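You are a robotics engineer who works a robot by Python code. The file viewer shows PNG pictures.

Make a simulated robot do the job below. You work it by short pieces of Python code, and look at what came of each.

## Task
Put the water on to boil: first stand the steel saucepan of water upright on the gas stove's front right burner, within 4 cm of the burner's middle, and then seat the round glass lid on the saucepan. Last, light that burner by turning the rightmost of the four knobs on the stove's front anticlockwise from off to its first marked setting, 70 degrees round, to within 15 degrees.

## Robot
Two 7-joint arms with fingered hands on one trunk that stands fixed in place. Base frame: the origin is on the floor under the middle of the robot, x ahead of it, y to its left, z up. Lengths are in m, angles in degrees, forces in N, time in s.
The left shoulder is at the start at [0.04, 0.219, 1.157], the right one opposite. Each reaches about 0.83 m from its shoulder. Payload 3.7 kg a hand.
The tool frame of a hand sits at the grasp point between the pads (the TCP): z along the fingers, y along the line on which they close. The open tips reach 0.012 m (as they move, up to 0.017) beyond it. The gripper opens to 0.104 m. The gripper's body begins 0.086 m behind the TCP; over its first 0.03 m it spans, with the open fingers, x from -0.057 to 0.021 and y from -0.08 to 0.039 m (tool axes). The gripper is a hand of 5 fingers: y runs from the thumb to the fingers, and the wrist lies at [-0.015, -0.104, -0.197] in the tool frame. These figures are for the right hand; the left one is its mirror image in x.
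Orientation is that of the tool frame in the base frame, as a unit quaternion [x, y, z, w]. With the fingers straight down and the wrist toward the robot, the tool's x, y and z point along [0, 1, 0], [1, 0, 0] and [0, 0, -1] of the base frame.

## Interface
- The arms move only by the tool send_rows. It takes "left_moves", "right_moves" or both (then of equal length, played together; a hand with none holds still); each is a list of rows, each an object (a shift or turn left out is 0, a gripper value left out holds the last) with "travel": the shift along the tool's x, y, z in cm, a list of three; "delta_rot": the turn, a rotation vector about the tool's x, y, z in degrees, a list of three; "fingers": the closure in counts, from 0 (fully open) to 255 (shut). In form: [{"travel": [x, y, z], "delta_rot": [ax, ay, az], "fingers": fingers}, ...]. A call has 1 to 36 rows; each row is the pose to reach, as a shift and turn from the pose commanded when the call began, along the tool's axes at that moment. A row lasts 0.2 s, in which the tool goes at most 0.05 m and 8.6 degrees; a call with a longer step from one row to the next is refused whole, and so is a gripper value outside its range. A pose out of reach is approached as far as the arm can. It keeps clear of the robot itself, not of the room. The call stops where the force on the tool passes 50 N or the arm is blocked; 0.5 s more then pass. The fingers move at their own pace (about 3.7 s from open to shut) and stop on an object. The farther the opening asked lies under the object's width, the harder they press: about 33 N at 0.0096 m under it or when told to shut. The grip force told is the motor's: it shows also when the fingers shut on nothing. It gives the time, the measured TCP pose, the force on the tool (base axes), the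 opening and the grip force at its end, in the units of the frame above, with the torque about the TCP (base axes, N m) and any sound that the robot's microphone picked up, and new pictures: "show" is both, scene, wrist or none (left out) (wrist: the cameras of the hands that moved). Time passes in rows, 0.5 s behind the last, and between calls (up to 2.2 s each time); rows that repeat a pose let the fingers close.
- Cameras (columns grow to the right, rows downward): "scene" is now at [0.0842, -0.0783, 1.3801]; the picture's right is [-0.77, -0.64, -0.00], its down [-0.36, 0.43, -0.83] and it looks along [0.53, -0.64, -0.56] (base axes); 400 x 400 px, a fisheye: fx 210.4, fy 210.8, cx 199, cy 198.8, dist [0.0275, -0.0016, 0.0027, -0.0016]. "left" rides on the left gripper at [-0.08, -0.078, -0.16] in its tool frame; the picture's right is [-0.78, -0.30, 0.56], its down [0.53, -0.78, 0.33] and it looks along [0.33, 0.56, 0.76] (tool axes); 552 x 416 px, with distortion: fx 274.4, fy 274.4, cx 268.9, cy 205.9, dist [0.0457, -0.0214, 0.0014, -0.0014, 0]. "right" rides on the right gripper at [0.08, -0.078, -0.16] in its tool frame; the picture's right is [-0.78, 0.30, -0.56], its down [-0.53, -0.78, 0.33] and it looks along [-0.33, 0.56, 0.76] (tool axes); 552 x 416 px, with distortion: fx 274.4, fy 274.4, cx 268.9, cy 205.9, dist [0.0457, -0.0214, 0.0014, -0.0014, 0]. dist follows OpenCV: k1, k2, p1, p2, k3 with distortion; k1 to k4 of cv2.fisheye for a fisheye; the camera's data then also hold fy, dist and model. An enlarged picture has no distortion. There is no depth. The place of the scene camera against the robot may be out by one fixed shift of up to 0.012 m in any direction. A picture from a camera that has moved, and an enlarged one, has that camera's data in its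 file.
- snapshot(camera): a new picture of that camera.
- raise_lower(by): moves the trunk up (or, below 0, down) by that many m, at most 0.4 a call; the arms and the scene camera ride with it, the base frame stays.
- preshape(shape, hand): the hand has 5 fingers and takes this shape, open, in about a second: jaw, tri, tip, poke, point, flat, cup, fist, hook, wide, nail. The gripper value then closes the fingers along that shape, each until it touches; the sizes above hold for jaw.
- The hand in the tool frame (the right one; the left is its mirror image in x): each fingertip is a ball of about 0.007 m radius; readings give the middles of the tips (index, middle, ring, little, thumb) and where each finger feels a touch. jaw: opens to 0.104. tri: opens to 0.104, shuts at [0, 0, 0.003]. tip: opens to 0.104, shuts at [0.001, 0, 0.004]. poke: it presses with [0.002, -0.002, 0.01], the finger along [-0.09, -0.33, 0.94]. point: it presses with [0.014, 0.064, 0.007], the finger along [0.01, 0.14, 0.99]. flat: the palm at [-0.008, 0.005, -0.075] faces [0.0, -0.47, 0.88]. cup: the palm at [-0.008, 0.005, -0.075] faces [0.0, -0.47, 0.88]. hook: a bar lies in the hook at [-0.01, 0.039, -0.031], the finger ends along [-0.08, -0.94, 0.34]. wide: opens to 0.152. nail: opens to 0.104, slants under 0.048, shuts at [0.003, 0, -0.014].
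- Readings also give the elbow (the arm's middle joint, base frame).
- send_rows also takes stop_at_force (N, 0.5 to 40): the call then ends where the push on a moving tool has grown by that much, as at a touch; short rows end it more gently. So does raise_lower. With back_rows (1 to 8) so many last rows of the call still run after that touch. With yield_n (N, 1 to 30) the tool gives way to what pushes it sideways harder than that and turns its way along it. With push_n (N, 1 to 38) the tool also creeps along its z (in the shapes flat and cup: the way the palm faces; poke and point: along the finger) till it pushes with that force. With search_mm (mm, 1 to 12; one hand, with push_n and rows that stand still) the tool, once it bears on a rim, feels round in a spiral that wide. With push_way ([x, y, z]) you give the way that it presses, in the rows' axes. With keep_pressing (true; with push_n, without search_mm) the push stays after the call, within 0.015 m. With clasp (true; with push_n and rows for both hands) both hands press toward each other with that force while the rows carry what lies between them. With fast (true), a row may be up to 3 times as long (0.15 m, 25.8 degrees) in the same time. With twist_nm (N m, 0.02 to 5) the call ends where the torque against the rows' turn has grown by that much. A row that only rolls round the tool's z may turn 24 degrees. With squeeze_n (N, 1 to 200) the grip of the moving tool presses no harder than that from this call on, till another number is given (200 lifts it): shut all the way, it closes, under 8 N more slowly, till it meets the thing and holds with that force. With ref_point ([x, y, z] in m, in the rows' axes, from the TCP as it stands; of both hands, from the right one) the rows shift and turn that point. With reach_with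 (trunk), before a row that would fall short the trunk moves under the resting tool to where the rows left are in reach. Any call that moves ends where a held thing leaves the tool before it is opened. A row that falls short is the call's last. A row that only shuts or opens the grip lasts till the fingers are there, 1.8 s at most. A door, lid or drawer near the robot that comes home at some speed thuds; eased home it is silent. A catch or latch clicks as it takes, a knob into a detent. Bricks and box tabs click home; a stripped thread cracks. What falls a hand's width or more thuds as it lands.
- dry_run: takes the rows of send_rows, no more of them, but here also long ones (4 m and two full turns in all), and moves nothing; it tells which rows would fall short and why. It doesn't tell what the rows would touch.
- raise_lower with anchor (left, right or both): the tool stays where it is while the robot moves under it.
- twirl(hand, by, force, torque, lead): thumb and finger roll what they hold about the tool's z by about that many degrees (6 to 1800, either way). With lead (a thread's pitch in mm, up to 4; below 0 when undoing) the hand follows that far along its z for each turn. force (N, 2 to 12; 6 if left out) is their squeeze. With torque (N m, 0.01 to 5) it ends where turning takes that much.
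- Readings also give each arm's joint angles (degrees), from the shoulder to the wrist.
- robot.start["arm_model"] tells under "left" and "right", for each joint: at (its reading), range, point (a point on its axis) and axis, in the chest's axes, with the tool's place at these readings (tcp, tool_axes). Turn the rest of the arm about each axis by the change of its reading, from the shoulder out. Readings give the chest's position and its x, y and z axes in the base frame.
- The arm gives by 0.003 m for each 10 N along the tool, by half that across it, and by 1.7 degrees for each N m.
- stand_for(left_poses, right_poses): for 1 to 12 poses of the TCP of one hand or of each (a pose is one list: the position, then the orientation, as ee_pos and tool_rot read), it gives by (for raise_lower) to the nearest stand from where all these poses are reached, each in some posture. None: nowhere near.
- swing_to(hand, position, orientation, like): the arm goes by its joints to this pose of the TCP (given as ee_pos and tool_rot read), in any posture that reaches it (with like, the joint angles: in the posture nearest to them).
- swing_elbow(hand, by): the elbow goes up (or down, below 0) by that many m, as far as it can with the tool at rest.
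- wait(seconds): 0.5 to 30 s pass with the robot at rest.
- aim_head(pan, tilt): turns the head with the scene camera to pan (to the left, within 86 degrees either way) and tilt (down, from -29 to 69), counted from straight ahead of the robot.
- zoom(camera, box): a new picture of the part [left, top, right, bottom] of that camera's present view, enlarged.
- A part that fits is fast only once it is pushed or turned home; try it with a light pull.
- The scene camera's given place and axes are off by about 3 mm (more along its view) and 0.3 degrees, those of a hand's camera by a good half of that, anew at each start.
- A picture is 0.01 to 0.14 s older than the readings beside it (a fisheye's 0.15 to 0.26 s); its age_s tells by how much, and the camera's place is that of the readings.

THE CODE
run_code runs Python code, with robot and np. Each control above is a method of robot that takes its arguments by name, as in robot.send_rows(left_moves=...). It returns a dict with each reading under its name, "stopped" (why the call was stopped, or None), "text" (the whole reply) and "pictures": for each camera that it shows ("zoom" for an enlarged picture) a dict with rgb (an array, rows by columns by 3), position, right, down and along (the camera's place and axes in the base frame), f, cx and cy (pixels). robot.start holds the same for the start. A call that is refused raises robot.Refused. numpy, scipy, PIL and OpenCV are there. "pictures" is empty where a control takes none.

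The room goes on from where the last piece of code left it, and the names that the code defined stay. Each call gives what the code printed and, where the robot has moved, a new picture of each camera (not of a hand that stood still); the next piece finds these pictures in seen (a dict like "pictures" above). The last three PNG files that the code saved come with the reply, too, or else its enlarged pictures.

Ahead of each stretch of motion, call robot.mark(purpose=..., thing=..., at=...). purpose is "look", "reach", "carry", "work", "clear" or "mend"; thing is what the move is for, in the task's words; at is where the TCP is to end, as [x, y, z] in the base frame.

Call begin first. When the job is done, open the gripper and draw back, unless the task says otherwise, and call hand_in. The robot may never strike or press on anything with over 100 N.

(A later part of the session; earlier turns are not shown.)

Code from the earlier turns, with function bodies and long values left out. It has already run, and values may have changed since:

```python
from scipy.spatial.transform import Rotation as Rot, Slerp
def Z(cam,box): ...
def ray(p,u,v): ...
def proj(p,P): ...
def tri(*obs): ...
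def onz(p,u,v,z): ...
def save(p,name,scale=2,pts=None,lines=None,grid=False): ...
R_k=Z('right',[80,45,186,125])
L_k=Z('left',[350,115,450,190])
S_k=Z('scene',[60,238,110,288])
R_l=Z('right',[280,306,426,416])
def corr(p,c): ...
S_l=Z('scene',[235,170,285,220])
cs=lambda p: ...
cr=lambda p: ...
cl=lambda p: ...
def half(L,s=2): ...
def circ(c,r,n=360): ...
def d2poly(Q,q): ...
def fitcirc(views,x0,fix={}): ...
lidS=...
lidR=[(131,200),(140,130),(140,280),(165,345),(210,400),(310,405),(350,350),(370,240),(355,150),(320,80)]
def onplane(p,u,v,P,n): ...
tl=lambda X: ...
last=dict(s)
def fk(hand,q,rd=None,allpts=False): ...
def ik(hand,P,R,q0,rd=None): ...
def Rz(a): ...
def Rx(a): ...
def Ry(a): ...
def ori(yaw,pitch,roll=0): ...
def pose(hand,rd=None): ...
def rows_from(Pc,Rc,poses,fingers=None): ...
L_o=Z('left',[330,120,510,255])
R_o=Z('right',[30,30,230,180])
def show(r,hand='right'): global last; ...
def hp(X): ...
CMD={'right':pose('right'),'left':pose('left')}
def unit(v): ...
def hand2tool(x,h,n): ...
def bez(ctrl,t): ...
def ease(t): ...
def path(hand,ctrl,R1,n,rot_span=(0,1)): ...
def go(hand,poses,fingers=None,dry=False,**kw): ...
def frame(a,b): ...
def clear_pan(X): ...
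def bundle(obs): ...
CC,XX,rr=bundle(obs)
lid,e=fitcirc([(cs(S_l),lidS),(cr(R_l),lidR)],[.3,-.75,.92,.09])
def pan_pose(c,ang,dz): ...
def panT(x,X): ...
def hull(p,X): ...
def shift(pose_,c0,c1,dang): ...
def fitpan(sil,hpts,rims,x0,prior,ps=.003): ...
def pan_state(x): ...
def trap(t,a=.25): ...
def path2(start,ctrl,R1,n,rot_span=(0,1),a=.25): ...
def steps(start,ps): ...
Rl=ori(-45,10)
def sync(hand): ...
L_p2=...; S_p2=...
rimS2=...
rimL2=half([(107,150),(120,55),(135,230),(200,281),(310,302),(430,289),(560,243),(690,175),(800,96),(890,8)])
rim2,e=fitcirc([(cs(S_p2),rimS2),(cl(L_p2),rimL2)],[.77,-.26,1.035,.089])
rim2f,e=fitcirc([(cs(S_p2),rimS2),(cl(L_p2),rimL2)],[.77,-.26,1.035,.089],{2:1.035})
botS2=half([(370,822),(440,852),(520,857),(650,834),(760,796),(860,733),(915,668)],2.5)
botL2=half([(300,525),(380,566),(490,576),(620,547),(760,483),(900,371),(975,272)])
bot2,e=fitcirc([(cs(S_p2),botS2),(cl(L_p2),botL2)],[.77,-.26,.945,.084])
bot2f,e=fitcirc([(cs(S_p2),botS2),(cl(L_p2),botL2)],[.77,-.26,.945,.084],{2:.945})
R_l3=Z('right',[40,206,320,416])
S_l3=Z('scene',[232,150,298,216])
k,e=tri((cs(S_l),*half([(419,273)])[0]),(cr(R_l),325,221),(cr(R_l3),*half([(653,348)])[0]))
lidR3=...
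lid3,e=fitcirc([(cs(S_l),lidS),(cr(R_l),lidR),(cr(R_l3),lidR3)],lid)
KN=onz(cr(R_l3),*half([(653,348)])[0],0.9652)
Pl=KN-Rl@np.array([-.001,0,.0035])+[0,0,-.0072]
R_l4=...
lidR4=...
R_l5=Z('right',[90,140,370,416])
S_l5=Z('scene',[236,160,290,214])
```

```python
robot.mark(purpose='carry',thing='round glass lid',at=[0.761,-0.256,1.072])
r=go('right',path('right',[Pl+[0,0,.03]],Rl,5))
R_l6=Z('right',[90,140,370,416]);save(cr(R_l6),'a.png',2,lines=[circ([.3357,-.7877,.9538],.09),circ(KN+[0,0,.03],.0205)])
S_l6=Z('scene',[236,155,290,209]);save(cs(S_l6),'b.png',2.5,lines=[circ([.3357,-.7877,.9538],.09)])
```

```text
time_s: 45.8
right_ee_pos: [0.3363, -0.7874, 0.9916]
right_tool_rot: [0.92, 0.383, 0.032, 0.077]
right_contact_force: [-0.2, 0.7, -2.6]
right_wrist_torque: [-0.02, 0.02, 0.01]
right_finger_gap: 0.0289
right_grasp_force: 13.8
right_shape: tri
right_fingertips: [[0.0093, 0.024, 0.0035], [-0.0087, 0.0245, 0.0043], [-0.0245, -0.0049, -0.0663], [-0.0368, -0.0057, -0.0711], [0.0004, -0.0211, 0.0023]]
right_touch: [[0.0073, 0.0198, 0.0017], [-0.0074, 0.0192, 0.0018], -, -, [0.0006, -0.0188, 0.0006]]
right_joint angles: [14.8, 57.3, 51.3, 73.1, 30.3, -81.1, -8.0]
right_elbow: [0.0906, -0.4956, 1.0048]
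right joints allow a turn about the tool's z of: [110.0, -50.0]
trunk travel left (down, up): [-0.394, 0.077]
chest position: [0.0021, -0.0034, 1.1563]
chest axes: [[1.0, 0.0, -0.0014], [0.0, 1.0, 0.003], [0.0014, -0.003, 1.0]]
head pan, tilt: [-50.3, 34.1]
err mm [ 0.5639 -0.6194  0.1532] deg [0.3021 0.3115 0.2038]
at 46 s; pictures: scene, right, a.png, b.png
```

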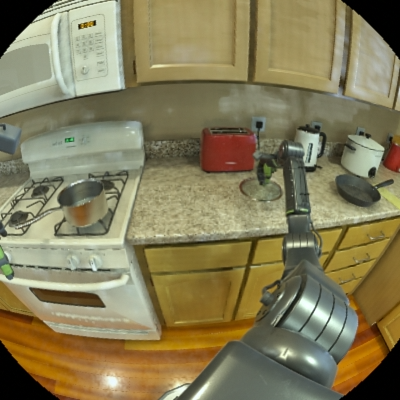

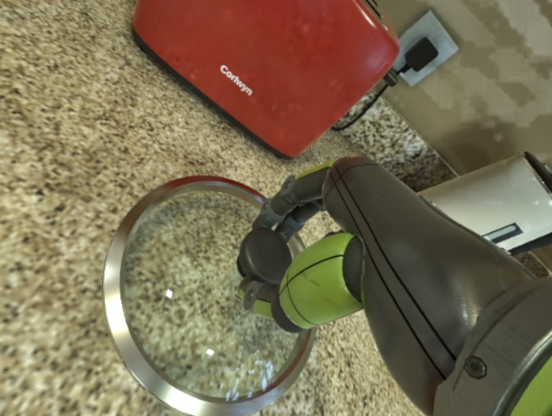

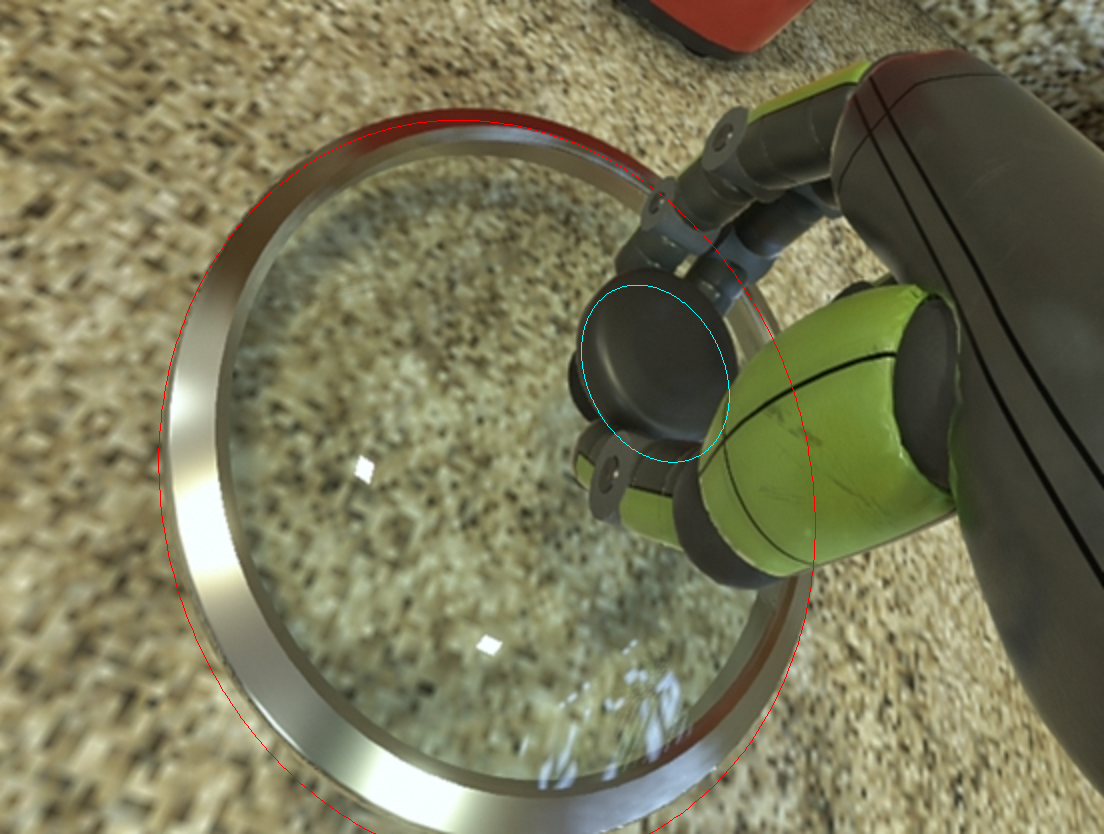

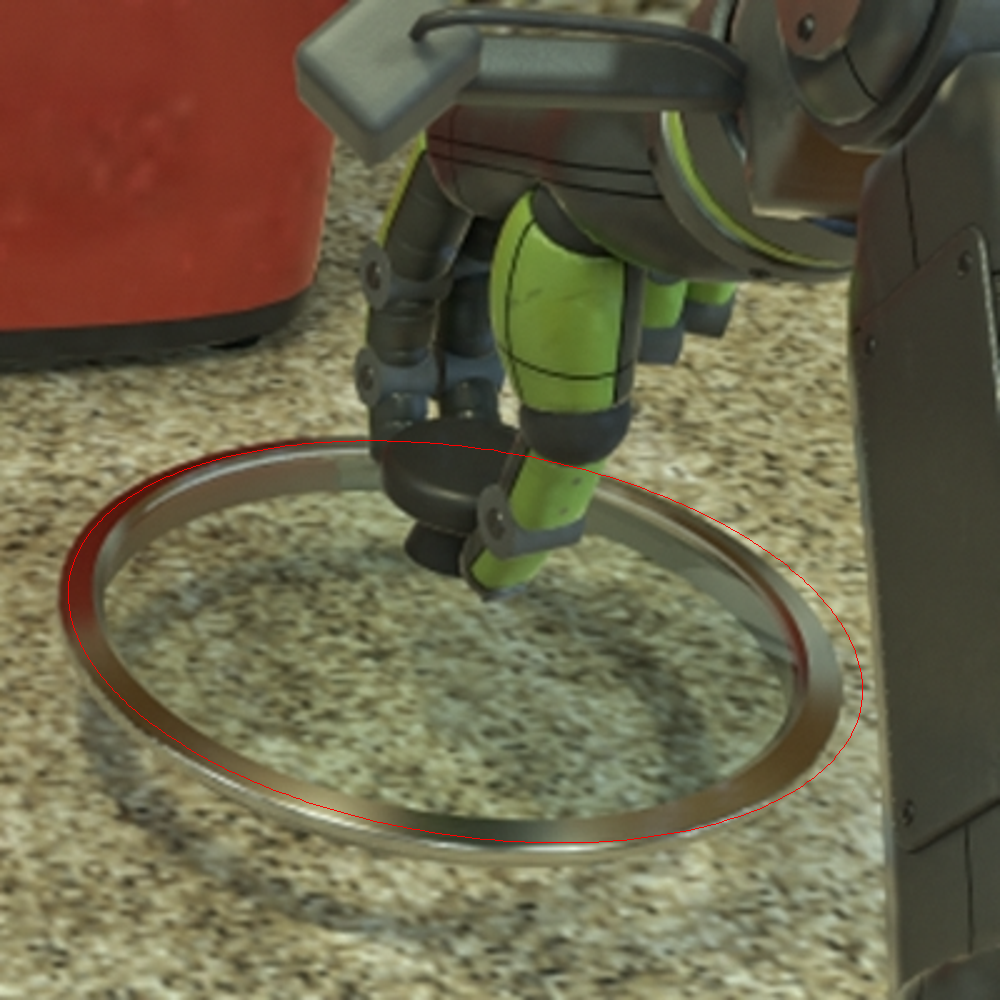

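```python
Pq=np.array([0.3341,-0.7854,0.9625]);Rq=Rot.from_quat([0.92,0.384,0.032,0.074]).as_matrix()
lc_t=Rq.T@(np.array([.3357,-.7877,.9238])-Pq);ln_t=Rq.T@np.array([0,0,1.]);print(lc_t,ln_t)
Rp=ori(-9,9)
nn=Rp@ln_t;print(nn)
PAN=np.array([.7615,-.2565,1.033])
Ph=PAN+[0,0,.025]-Rp@lc_t
st=CMD['right'];Pc=st[0]
ps=path2(st,[Pc+[0.01,0.02,.12],[.5,-.5,1.14],Ph+[-.05,-.06,.04],Ph+[0,0,.035],Ph],Rp,24,(.05,.95),.28);print(steps(st,ps))
for P,R in ps[1::2]:
    c=P+R@lc_t;print(c,np.linalg.norm((c-PAN)[:2]))
d=robot.dry_run(right_moves=rows_from(*st,ps+[(Ph-[0,0,.028],Rp)]))['text'];print(d)
if 'every row' in d:
    r=go('right',ps)
    P,R=pose('right');LL=[circ(P+R@lc_t,.09),circ(PAN,.0895)]
    R_l7=Z('right',[50,140,370,416]);save(cr(R_l7),'a.png',2,lines=LL)
    S_l7=Z('scene',[48,155,114,221]);save(cs(S_l7),'b.png',2.5,lines=LL)
    save(R_l7,'c.png',2)
```

```text
[-0.0006 -0.0035  0.0386] [ 0.002   0.1607 -0.987 ]
[0.0046 0.0013 1.    ]
(np.float64(0.042450734033587206), np.float64(2.724327222657669))
[ 0.3383 -0.7883  0.9585] 0.6796697488195836
[ 0.3471 -0.7728  0.9889] 0.6620081321296313
[ 0.3785 -0.723   1.0276] 0.6035606216493508
[ 0.4241 -0.6566  1.0541] 0.5233838588202262
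[ 0.4736 -0.5894  1.0707] 0.44008026740472445
[ 0.5257 -0.5228  1.0814] 0.3557273584497206
[ 0.5797 -0.4574  1.0879] 0.27089545476710347
[ 0.6355 -0.3931  1.0908] 0.1858356246514531
[ 0.6925 -0.3303  1.0894] 0.10103293688880317
[ 0.7406 -0.279   1.0811] 0.030703352937572766
[ 0.7608 -0.2573  1.0638] 0.0010171758034107005
[ 0.7615 -0.2565  1.058 ] 0.0
every row is in reach
right fingertips at the last pose, as now bent (base frame): [[0.785, -0.25, 1.068], [0.782, -0.268, 1.068], [0.741, -0.278, 1.133], [0.737, -0.29, 1.138], [0.739, -0.252, 1.062]]
time_s: 51.6
right_ee_pos: [0.7598, -0.2553, 1.0961]
right_tool_rot: [0.758, 0.647, 0.049, 0.058]
right_contact_force: [1.0, -1.1, -3.7]
right_wrist_torque: [0.0, 0.02, 0.0]
right_finger_gap: 0.0276
right_grasp_force: 14.0
right_shape: tri
right_fingertips: [[0.0089, 0.0233, 0.0042], [-0.0087, 0.0245, 0.0043], [-0.0245, -0.0049, -0.0663], [-0.0368, -0.0057, -0.0711], [0.0004, -0.0211, 0.0023]]
right_touch: [[0.007, 0.0183, 0.0024], [-0.0078, 0.0196, 0.002], -, -, [0.0016, -0.0187, 0.0011]]
right_joint angles: [87.1, 10.8, -27.5, 34.6, 20.0, -72.8, 14.5]
right_elbow: [0.3548, -0.269, 1.1563]
right joints allow a turn about the tool's z of: [30.0, -20.0]
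trunk travel left (down, up): [-0.394, 0.077]
chest position: [0.0048, -0.0005, 1.1563]
chest axes: [[1.0, 0.0, -0.0036], [0.0, 1.0, 0.0008], [0.0036, -0.0008, 1.0]]
head pan, tilt: [-50.3, 34.1]
err mm [ 0.7644  0.2127 -0.6104] deg [ 0.0014  0.2898 -0.0378]
at 52 s; pictures: scene, right, a.png, b.png, c.png
```

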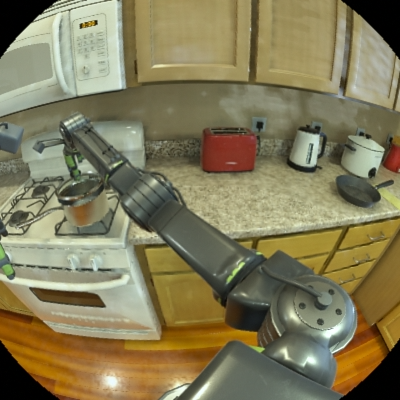

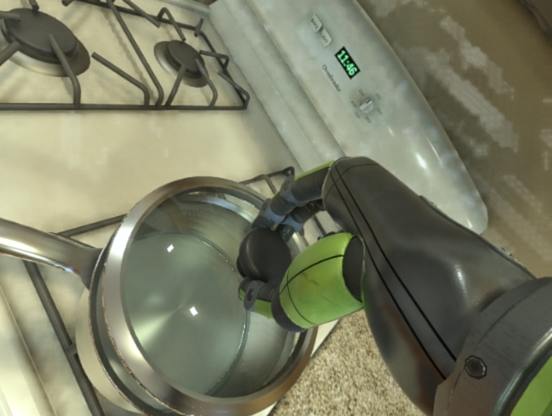

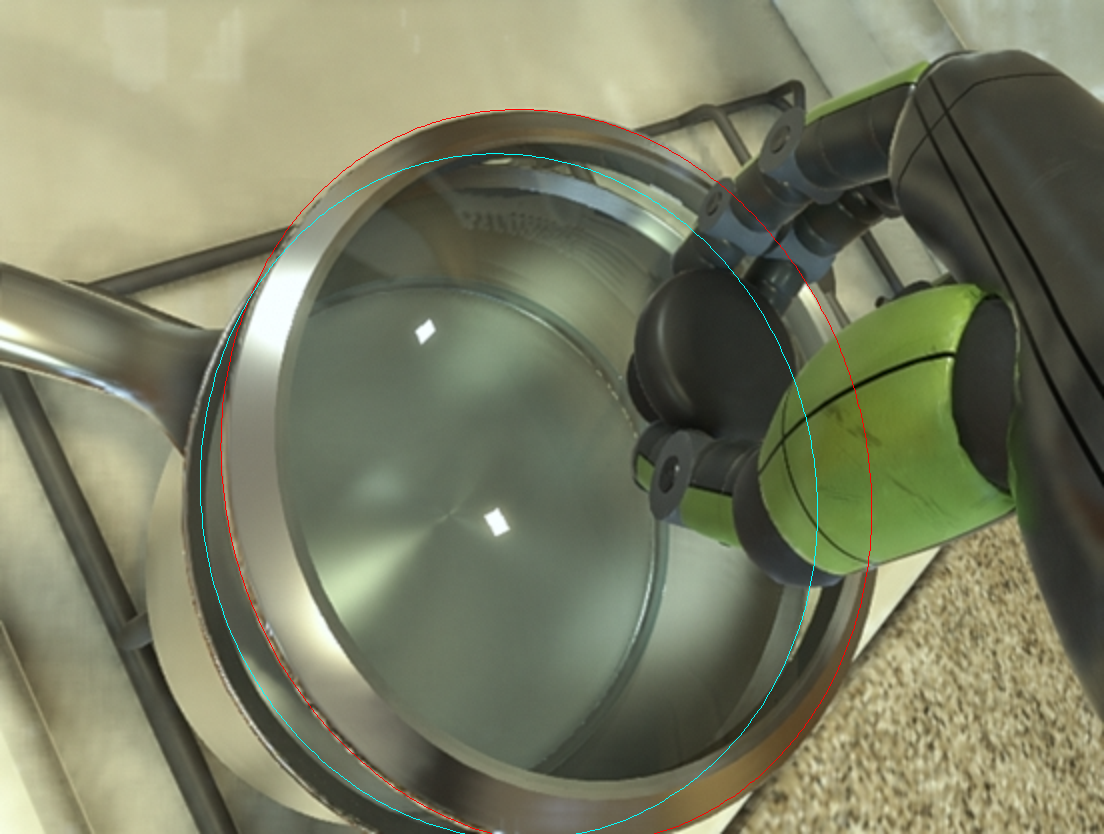

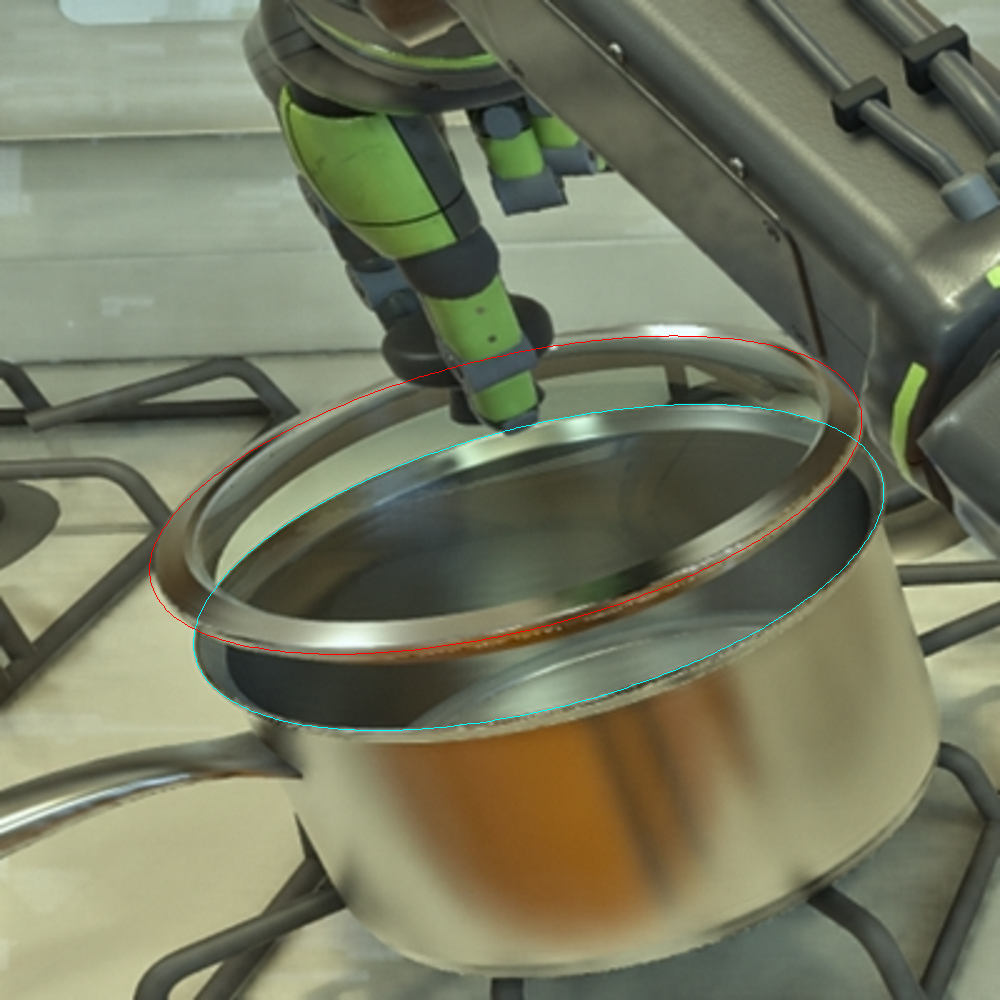

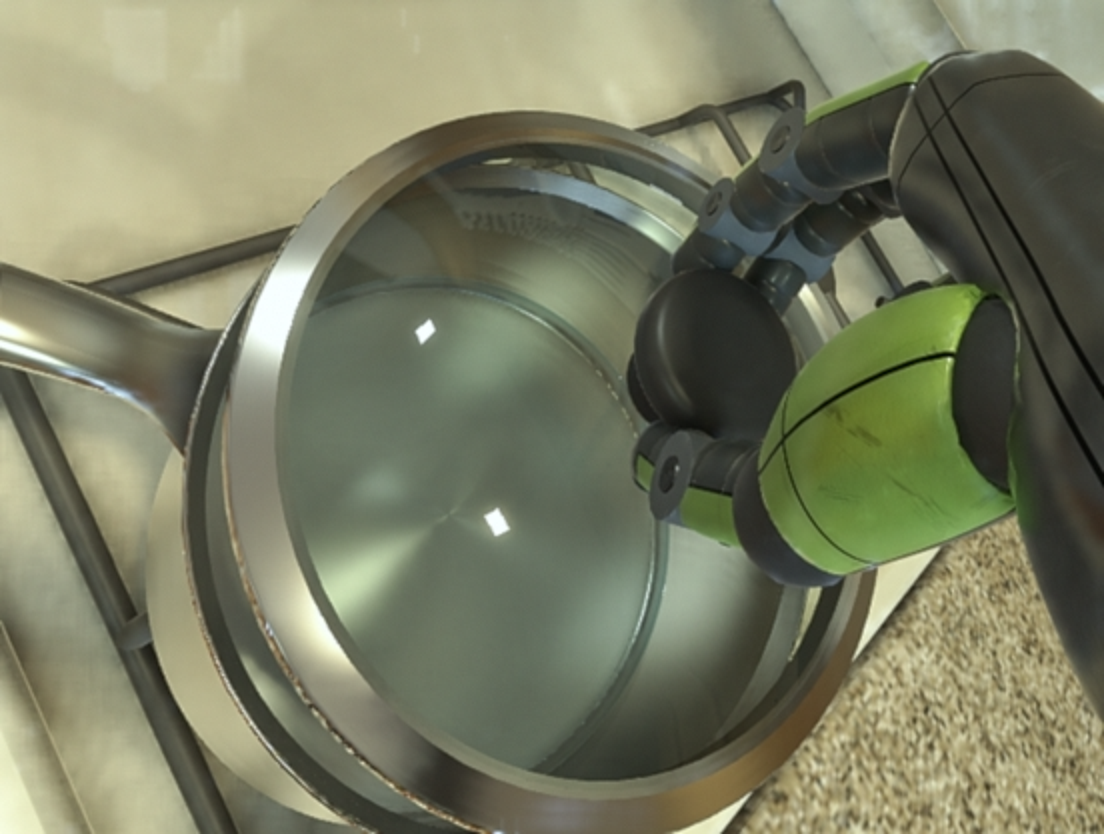

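```python
rimR7=half([(250,290),(215,348),(190,420),(182,500),(190,590),(222,680),(280,765),(360,830),(500,166),(580,179),(660,216),(795,650),(810,595)])
rimS7=half([(194,655),(230,705),(330,738),(450,738),(600,708),(740,650),(850,565),(884,495),(840,425),(700,404),(560,417),(420,459),(290,523)],2.5)
for vw,fx in [([(cr(R_l7),rimR7)],{3:.0897}),([(cr(R_l7),rimR7),(cs(S_l7),rimS7)],{}),([(cr(R_l7),rimR7),(cs(S_p2),rimS2),(cl(L_p2),rimL2)],{})]:
    print(fitcirc(vw,[.76,-.255,1.033,.0895],fx))
lidR7=half([(221,440),(240,330),(290,230),(400,140),(520,110),(630,128),(876,572),(850,665),(780,765),(690,822),(410,800),(320,725),(250,610),(226,520)])
print(fitcirc([(cr(R_l7),lidR7)],[.76,-.255,1.058,.09],{3:.09}),P+R@lc_t)
```

```text
(array([ 0.7565, -0.2552,  1.0332,  0.0897]), array([-0.1, -0.5, -0.7,  0.2, -0.1,  0.3,  0.4,  0.1,  1.2,  0.5, -0.7,
       -0.1, -0.5]))
(array([ 0.7563, -0.255 ,  1.0342,  0.0896]), array([ 0.1, -0.4, -0.7,  0.2, -0.2,  0.3,  0.4,  0.3,  1.7,  1.1, -0.1,
        0.6,  0.2,  0.7,  0.7, -1.2, -1.9, -2. , -0.9,  1.3,  1.3, -2.7,
       -1.4, -2. , -1. , -0.9]))
(array([ 0.7557, -0.2543,  1.036 ,  0.0888]), array([ 0. , -0.6, -0.9, -0.1, -0.6, -0.2, -0.1, -0.2,  1.8,  1.2,  0. ,
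        0.6,  0.3,  1.4,  0.9,  0.5,  0.4, -0.4, -0.2,  0.1, -0.6, -1.8,
       -2.2, -3.3, -2.9, -1.3, -0.5,  1.9, -1.6, -3.6,  0.7,  1.4,  0.8,
       -0.5,  0.4,  0.5,  1.1,  3.4]))
(array([ 0.7612, -0.2564,  1.0591,  0.09  ]), array([-0.3,  0.4,  0.5,  1.7,  0.5, -0.9, -2. , -1.8,  0.2,  3. ,  0.8,
       -0.8, -1.5, -0.8])) [ 0.7621 -0.2563  1.0574]
at 52 s; pictures: none, as the robot has not moved
```

```python
Pc,Rc=CMD['right'];dxy=np.array([-.0048,.0013,0])
r=go('right',[(Pc+dxy*w-[0,0,dz],Rc) for w,dz in [(.4,.003),(.8,.007),(1,.011),(1,.015),(1,.019),(1,.022),(1,.0245),(1,.0265)]],stop_at_force=5)
P,R=pose('right');LL=[circ(P+R@lc_t,.09),circ([.7564,-.2551,1.0335],.0895)];print(P+R@lc_t)
R_l8=Z('right',[50,140,370,416]);save(cr(R_l8),'a.png',2)
S_l8=Z('scene',[48,160,114,226]);save(cs(S_l8),'b.png',2.5)
L_l8=Z('left',[320,0,480,120]);save(L_l8,'c.png',2)
```

```text
time_s: 53.8
right_ee_pos: [0.7535, -0.2545, 1.0762]
right_tool_rot: [0.758, 0.648, 0.049, 0.057]
right_contact_force: [0.6, -0.3, -0.5]
right_wrist_torque: [0.06, 0.08, 0.01]
right_finger_gap: 0.0277
right_grasp_force: 14.0
right_shape: tri
right_fingertips: [[0.0089, 0.0233, 0.0042], [-0.0076, 0.0241, 0.0043], [-0.0245, -0.0049, -0.0663], [-0.0368, -0.0057, -0.0711], [0.0004, -0.0211, 0.0023]]
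right_touch: [[0.007, 0.0194, 0.001], [-0.0067, 0.0199, 0.0034], -, -, [0.0006, -0.0194, 0.0026]]
right_joint angles: [82.7, 12.1, -27.3, 40.8, 19.7, -74.2, 16.1]
right_elbow: [0.3506, -0.2742, 1.1356]
right joints allow a turn about the tool's z of: [30.0, -30.0]
trunk travel left (down, up): [-0.394, 0.078]
chest position: [0.0046, -0.0004, 1.1563]
chest axes: [[1.0, 0.0, -0.0035], [0.0, 1.0, 0.0007], [0.0035, -0.0007, 1.0]]
head pan, tilt: [-50.3, 34.1]
stopped in row 8 (right hand): the force on the tool changed by as much as was asked; the commanded pose now lies on the row's line, as far along as the tool got
err mm [-0.7356 -0.2873  5.9896] deg [0.0824 0.3706 0.0549]
[ 0.7557 -0.2554  1.0375]
at 54 s; pictures: scene, right, a.png, b.png, c.png
```

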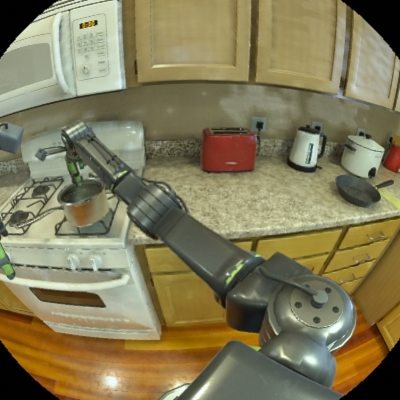

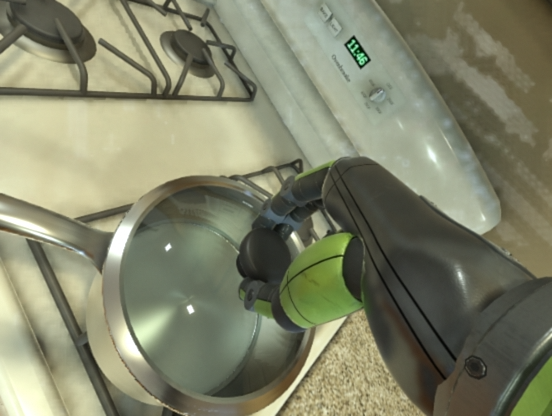

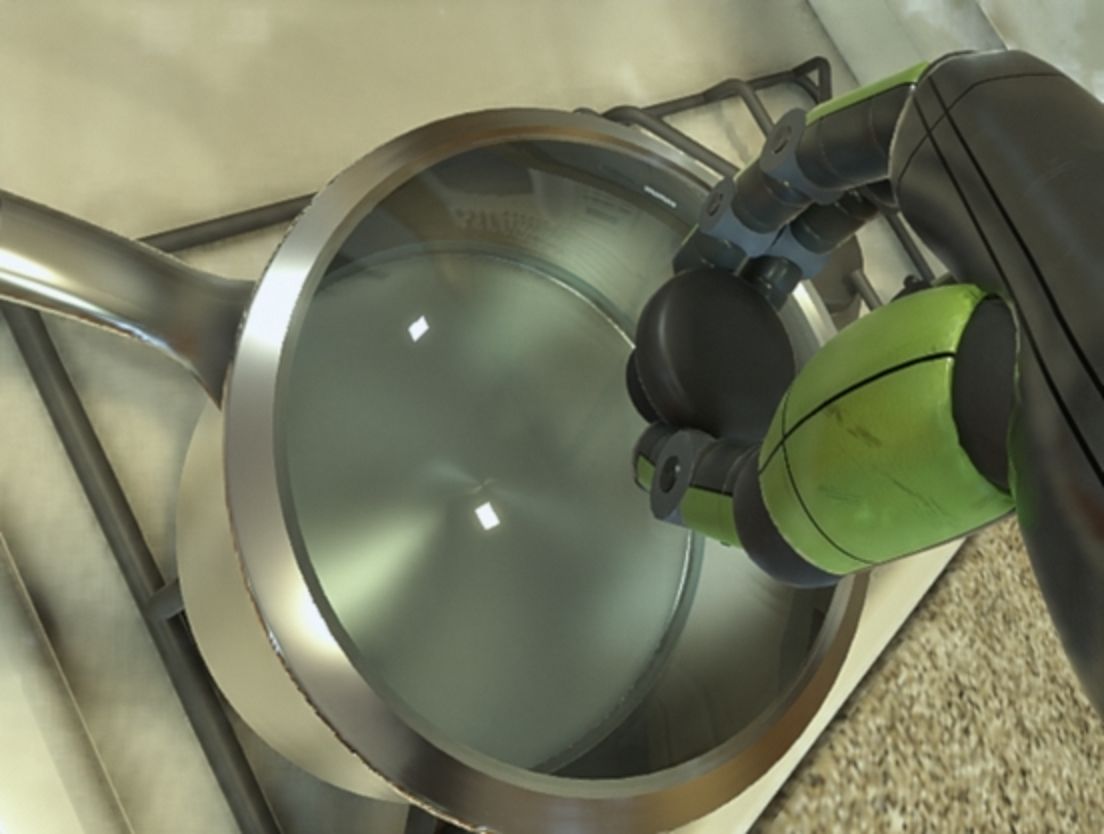

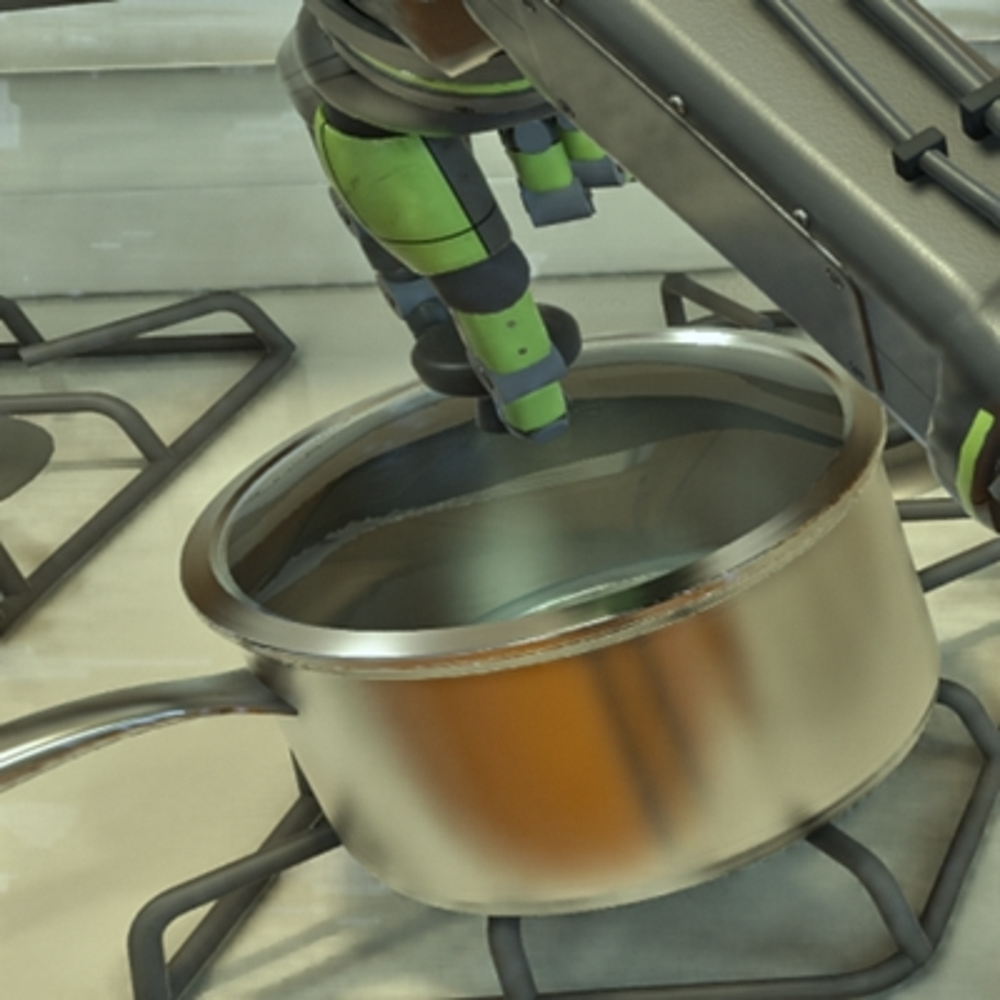

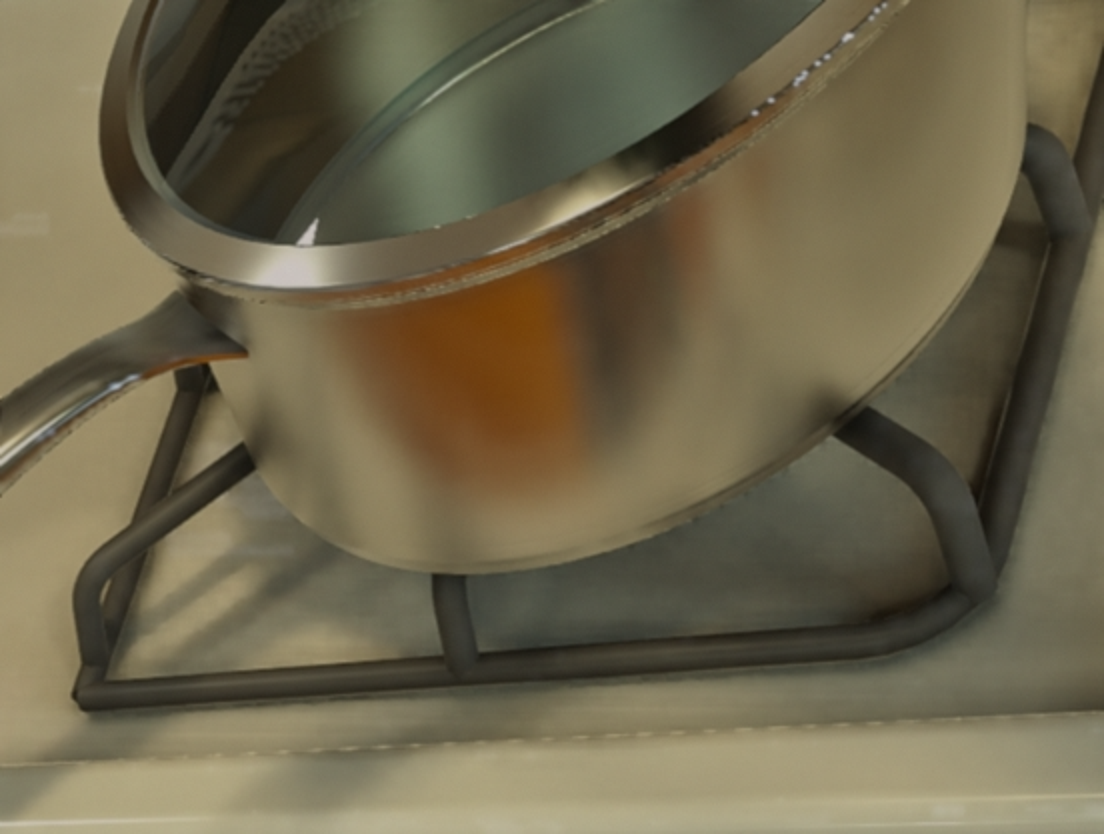

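```python
CMD['right']=sync('right');print(CMD['right'][0]-pose('right')[0])
CMD['left']=sync('left');print(CMD['left'][0]-pose('left')[0])
tv=unit(np.r_[(XX['l_off']-XX['r_off']+XX['l_top']-XX['r_top'])[:2],0]);nv=np.array([tv[1],-tv[0],0]);print(tv,nv)
room=lambda X:np.array([X@nv,X@tv,X[2]])
KC={}
for n,a,b,c in [('TL',(257,244),(337,194),(260,156)),('TR',(278,272),(385,196),(285,155)),('BL',(206,312),(345,293),(275,225)),('BR',(216,343),(393,296),(300,223)),('baseTL',(290,250),(348,162),(272,141)),('baseTR',(304,281),(394,162),(294,140)),('skirt',(300,305),(387,195),(297,166))]:
    X,e=tri((cr(R_k),*a),(cl(L_k),*b),(cs(S_k),*c));KC[n]=X;print(n,room(X),e)
for k in XX:
    if k[:2] in('r_','l_'): print(k,room(XX[k]))
print('oven handle bend',room(tri((cl(L_o),445,213),(cr(R_o),257,362))[0]))
tk=room(XX['r_top'])[1]
for qa in [(300,222),(250,224),(200,221)]:
    best=min(((tri((cl(L_o),*qa),(cr(R_o),np.interp(v,[0,100,200,260,320],[115,142,177,203,232]),v))) for v in range(0,320,2)),key=lambda z:z[1][0]);print(room(best[0]),best[1])
```

```text
[ 0.001  -0.0001 -0.0009]
[-0.0027  0.0014  0.0014]
[0.7061 0.7081 0.    ] [ 0.7081 -0.7061  0.    ]
TL [0.5484 0.3147 0.876 ] [0.0008, 0.0004, 0.0005]
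TR [0.5517 0.3034 0.8726] [0.0018, 0.0014, 0.0004]
BL [0.5376 0.3172 0.829 ] [0.0002, 0.0001, 0.0002]
BR [0.5378 0.3031 0.829 ] [0.0002, 0.0002, 0.0003]
baseTL [0.5606 0.3144 0.8737] [0.0007, 0.0009, 0.001]
baseTR [0.5628 0.3029 0.871 ] [0.0002, 0.0002, 0.0002]
skirt [0.5666 0.31   0.8447] [0.0017, 0.0013, 0.0006]
r_top [0.5446 0.3083 0.8759]
r_bot [0.5418 0.309  0.8588]
r_dot [0.5751 0.2711 0.8697]
r_off [0.5766 0.3086 0.8771]
r_hi [0.5713 0.3407 0.8582]
l_top [0.5447 0.3953 0.8765]
l_bot [0.5415 0.3967 0.8594]
l_dot [0.576  0.3585 0.8738]
l_off [0.5766 0.396  0.8774]
l_hi [0.5715 0.4282 0.858 ]
oven handle bend [0.5331 0.2234 0.7684]
[0.5208 0.2971 0.7585] [0.0, 0.0]
[0.5215 0.3296 0.7411] [0.0001, 0.0001]
[0.5143 0.3577 0.7537] [0.0, 0.0]
at 54 s; pictures: scene
```

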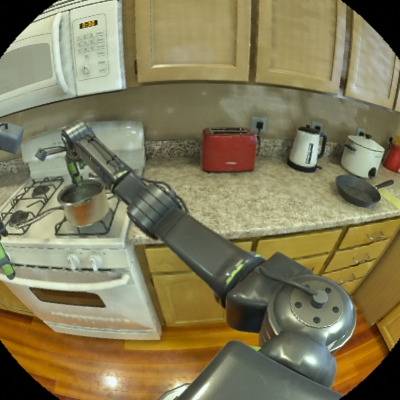

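```python
st=CMD['right'];Pc,Rc=st
rest=np.array([.42,-.42,1.13]);Rr=ori(-5,18)
ps=path2(st,[Pc+[0,0,.08],Pc+[-.08,-.03,.09],rest+[.08,.04,.02],rest],Rr,15,(.1,1),.35);print(steps(st,ps))
d=robot.dry_run(right_moves=rows_from(*st,ps))['text'];print(d)
if 'every row' in d:
    robot.mark(purpose='clear',thing='round glass lid',at=[float(v) for v in rest])
    r=go('right',[st]+ps,fingers=90)
tilt=np.radians(11.5);az=nv*np.cos(tilt)-np.array([0,0,np.sin(tilt)])
Rk=np.array([np.cross(tv,az),tv,az]).T
KF=nv*.541+tv*.3093+[0,0,.854]
Pk=KF+az*.006
stl=CMD['left'];prek=Pk-az*.06
pl=path2(stl,[stl[0]+[.03,-.02,-.12],prek-az*.08+[0,0,.02],prek],Rk,20,(0,.95),.3);print(steps(stl,pl))
turn=[(Pk,Rk@Rz(-a)) for a in (0,18,36,54,72)]
print(robot.dry_run(left_moves=rows_from(*stl,pl+turn))['text'])
q=last['left_joint angles']
for P,R in pl[1::2]+turn:
    q,e=ik('left',P,R,q);print(np.round(q),round(e,2),fk('left',q,allpts=True)[2][[3,5]].ravel())
S_l9=Z('scene',[48,160,114,226]);save(cs(S_l9),'b.png',2)
```

```text
(np.float64(0.04243352356453709), np.float64(1.3202549891003743))
every row is in reach
right fingertips at the last pose, as now bent (base frame): [[0.444, -0.413, 1.133], [0.443, -0.43, 1.134], [0.393, -0.443, 1.191], [0.39, -0.454, 1.196], [0.401, -0.418, 1.121]]
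time_s: 58.9
right_ee_pos: [0.4196, -0.4193, 1.1278]
right_tool_rot: [0.729, 0.666, 0.107, 0.114]
right_contact_force: [-0.7, -0.2, -0.5]
right_wrist_torque: [-0.02, -0.06, -0.02]
right_finger_gap: 0.0673
right_grasp_force: 0.1
right_shape: tri
right_fingertips: [[0.0097, 0.041, 0.0046], [-0.0084, 0.0412, 0.0033], [-0.0252, -0.007, -0.0567], [-0.0354, -0.0086, -0.0626], [-0.0011, -0.0415, 0.0026]]
right_joint angles: [27.4, 62.5, 22.7, 124.0, 61.7, -98.8, 23.0]
right_elbow: [0.1189, -0.5022, 1.0431]
right joints allow a turn about the tool's z of: [50.0, -200.0]
trunk travel left (down, up): [-0.394, 0.078]
chest position: [0.0008, -0.0016, 1.1566]
chest axes: [[1.0, 0.0, -0.0015], [0.0, 1.0, 0.0018], [0.0015, -0.0018, 1.0]]
head pan, tilt: [-50.3, 34.1]
err mm [-0.4  0.7 -2.2] deg [ 0.238  -0.0147 -0.1338]
(np.float64(0.02658795182033148), np.float64(7.8422798717872695))
every row is in reach
left fingertips at the last pose, as now bent (base frame): [[0.617, -0.145, 0.8], [0.606, -0.156, 0.794], [0.591, -0.163, 0.789], [0.567, -0.161, 0.791], [0.603, -0.189, 0.908]]
[ 113.   17.  -73.  104.   79. -105.   83.] 0.0 [0.3227 0.2936 1.2815 0.3216 0.0139 1.3702]
[ 110.   18.  -75.  106.   76. -102.   87.] 0.0 [0.3281 0.297  1.266  0.3253 0.0138 1.3429]
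[102.  21. -77. 115.  64. -96. 102.] 0.0 [0.3351 0.3164 1.2235 0.3197 0.0291 1.2812]
[ 92.  24. -81. 122.  45. -91. 118.] 0.0 [0.3382 0.3282 1.1683 0.3129 0.0383 1.2061]
[ 80.  23. -87. 123.  23. -88. 134.] 0.0 [0.3344 0.3277 1.1072 0.3085 0.036  1.1261]
[ 69.  21. -92. 117.   0. -84. 149.] 0.0 [0.3226 0.3139 1.0472 0.3087 0.0208 1.044 ]
[ 59.  15. -95. 104. -18. -81. 167.] 0.0 [ 0.3066  0.2832  0.9967  0.3156 -0.0082  0.9637]
[ 44.   8. -84.  88. -36. -71. 172.] 0.0 [ 0.2623  0.2415  0.9314  0.3327 -0.0423  0.9063]
[ 41.   3. -79.  80. -40. -66. 172.] 0.0 [ 0.2522  0.2176  0.9208  0.3484 -0.0581  0.8914]
[ 41.   2. -79.  79. -41. -65. 172.] 0.0 [ 0.2509  0.213   0.9197  0.3513 -0.061   0.8894]
[ 38. -11. -66.  58. -52. -52. 172.] 0.01 [ 0.236   0.1418  0.9196  0.393  -0.1025  0.8774]
[ 37. -13. -59.  62. -38. -53. 169.] 0.0 [ 0.2308  0.1342  0.918   0.398  -0.1069  0.9098]
[ 36. -14. -52.  65. -25. -56. 167.] 0.0 [ 0.2287  0.1262  0.9193  0.4099 -0.1037  0.9404]
[ 36. -16. -44.  66. -12. -59. 167.] 0.0 [ 0.2289  0.1182  0.9228  0.4276 -0.0934  0.9663]
[ 37. -18. -36.  66.  -0. -62. 167.] 0.0 [ 0.2311  0.1108  0.928   0.4493 -0.077   0.9849]
at 59 s; pictures: scene, right, b.png
```

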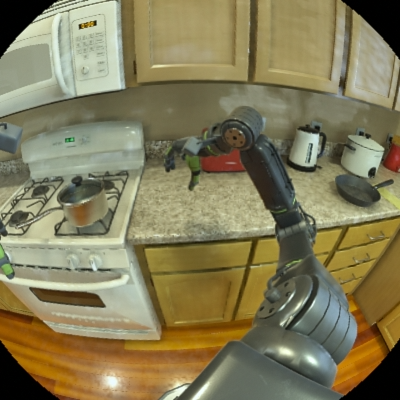

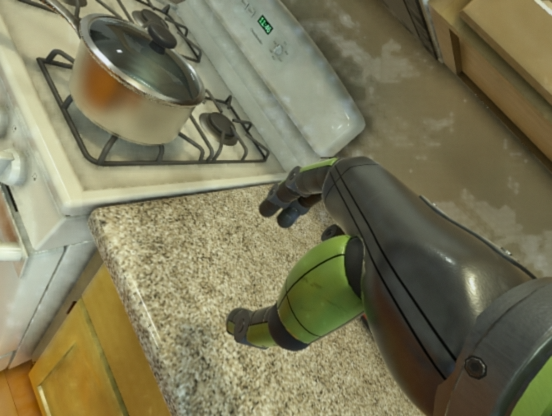

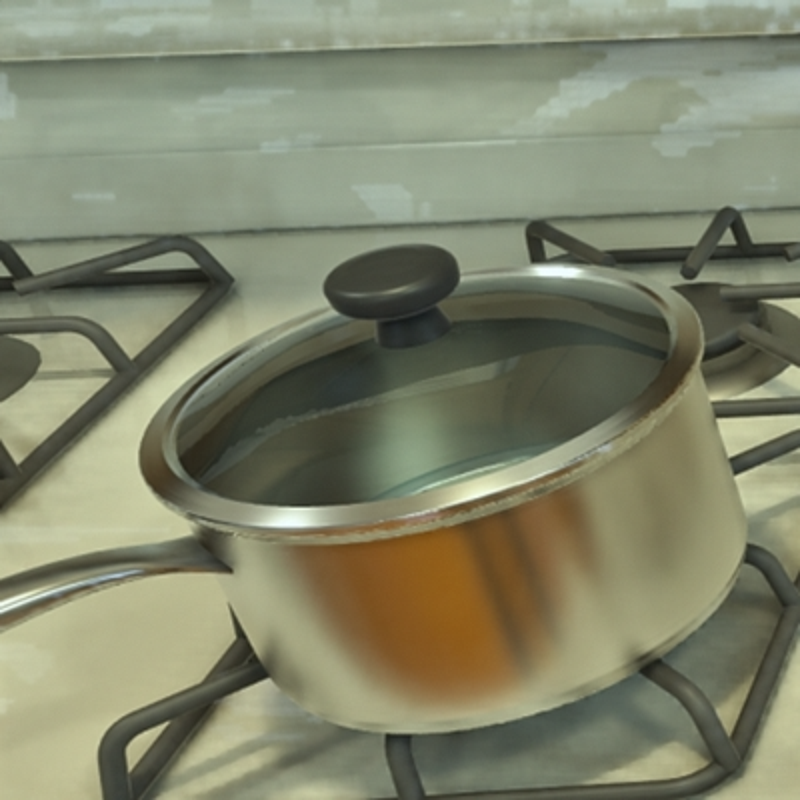

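```python
robot.mark(purpose='reach',thing='rightmost knob',at=[float(v) for v in Pk])
r=show(robot.preshape(shape='tri',hand='left'),'left')
prek=Pk-az*.045
pl=path2(stl,[stl[0]+[.03,-.02,-.12],prek-az*.08+[0,0,.02],prek],Rk,20,(0,.95),.3);print(steps(stl,pl))
r=go('left',pl,fingers=[min(140,10*i) for i in range(1,21)])
go('left',turn,dry=True)
ux=-Rk[:,0]
def kface(a=0,dz=0,w=.007,l=.0245):
    M=Rk@Rz(-a);return np.array([KF+az*dz+M[:,0]*sx*l+M[:,1]*sy*w for sx,sy in [(1,1),(1,-1),(-1,-1),(-1,1),(1,1)]])
L_k2=Z('left',[220,150,460,330]);save(cl(L_k2),'a.png',2,lines=[kface()],pts=[XX[k] for k in ('r_top','r_bot','r_dot','r_off','r_hi')])
S_k2=Z('scene',[40,225,130,315]);save(cs(S_k2),'b.png',2)
```

```text
time_s: 59.8
left_ee_pos: [0.4268, -0.0019, 1.1762]
left_tool_rot: [0.706, 0.708, 0.0, -0.001]
left_contact_force: [0.1, -0.9, -0.1]
left_wrist_torque: [-0.01, 0.03, 0.01]
left_finger_gap: 0.1021
left_grasp_force: 0.0
left_shape: tri
left_fingertips: [[-0.0079, 0.0586, 0.0027], [0.0088, 0.059, 0.0049], [0.0249, -0.0061, -0.0518], [0.0362, -0.0087, -0.0548], [0.0, -0.0588, 0.0021]]
left_joint angles: [113.2, 17.2, -73.0, 103.4, 79.8, -105.3, 83.0]
left_elbow: [0.3206, 0.2969, 1.2804]
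trunk travel left (down, up): [-0.394, 0.078]
chest position: [0.0007, -0.0016, 1.1566]
chest axes: [[1.0, 0.0, -0.0014], [0.0, 1.0, 0.0018], [0.0014, -0.0018, 1.0]]
head pan, tilt: [-50.3, 34.1]
(np.float64(0.02731486677676077), np.float64(7.8422798717872695))
time_s: 64.7
left_ee_pos: [0.5746, -0.1361, 0.8628]
left_tool_rot: [0.295, 0.716, -0.24, 0.585]
left_contact_force: [-0.3, -0.3, -0.4]
left_wrist_torque: [0.01, -0.01, 0.0]
left_finger_gap: 0.0462
left_grasp_force: 0.0
left_shape: tri
left_fingertips: [[-0.0076, 0.0301, 0.004], [0.0097, 0.0313, 0.0041], [0.0252, -0.0076, -0.0557], [0.0361, -0.0081, -0.0623], [0.0007, -0.0307, 0.0032]]
left_joint angles: [37.5, -0.8, -72.1, 75.0, -44.9, -60.3, 168.8]
left_elbow: [0.2363, 0.1958, 0.9075]
left joints allow a turn about the tool's z of: [350.0, -90.0]
trunk travel left (down, up): [-0.394, 0.078]
chest position: [0.0017, -0.003, 1.1562]
chest axes: [[1.0, 0.0, -0.0013], [0.0, 1.0, 0.0023], [0.0013, -0.0023, 1.0]]
head pan, tilt: [-50.3, 34.1]
err mm [ 0.1835 -0.0747  1.0247] deg [ 0.084  -0.035   0.2058]
every row is in reach
left fingertips at the last pose, as now bent (base frame): [[0.617, -0.154, 0.827], [0.605, -0.165, 0.821], [0.55, -0.147, 0.863], [0.537, -0.15, 0.862], [0.606, -0.18, 0.881]]
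at 65 s; pictures: scene, left, a.png, b.png
```

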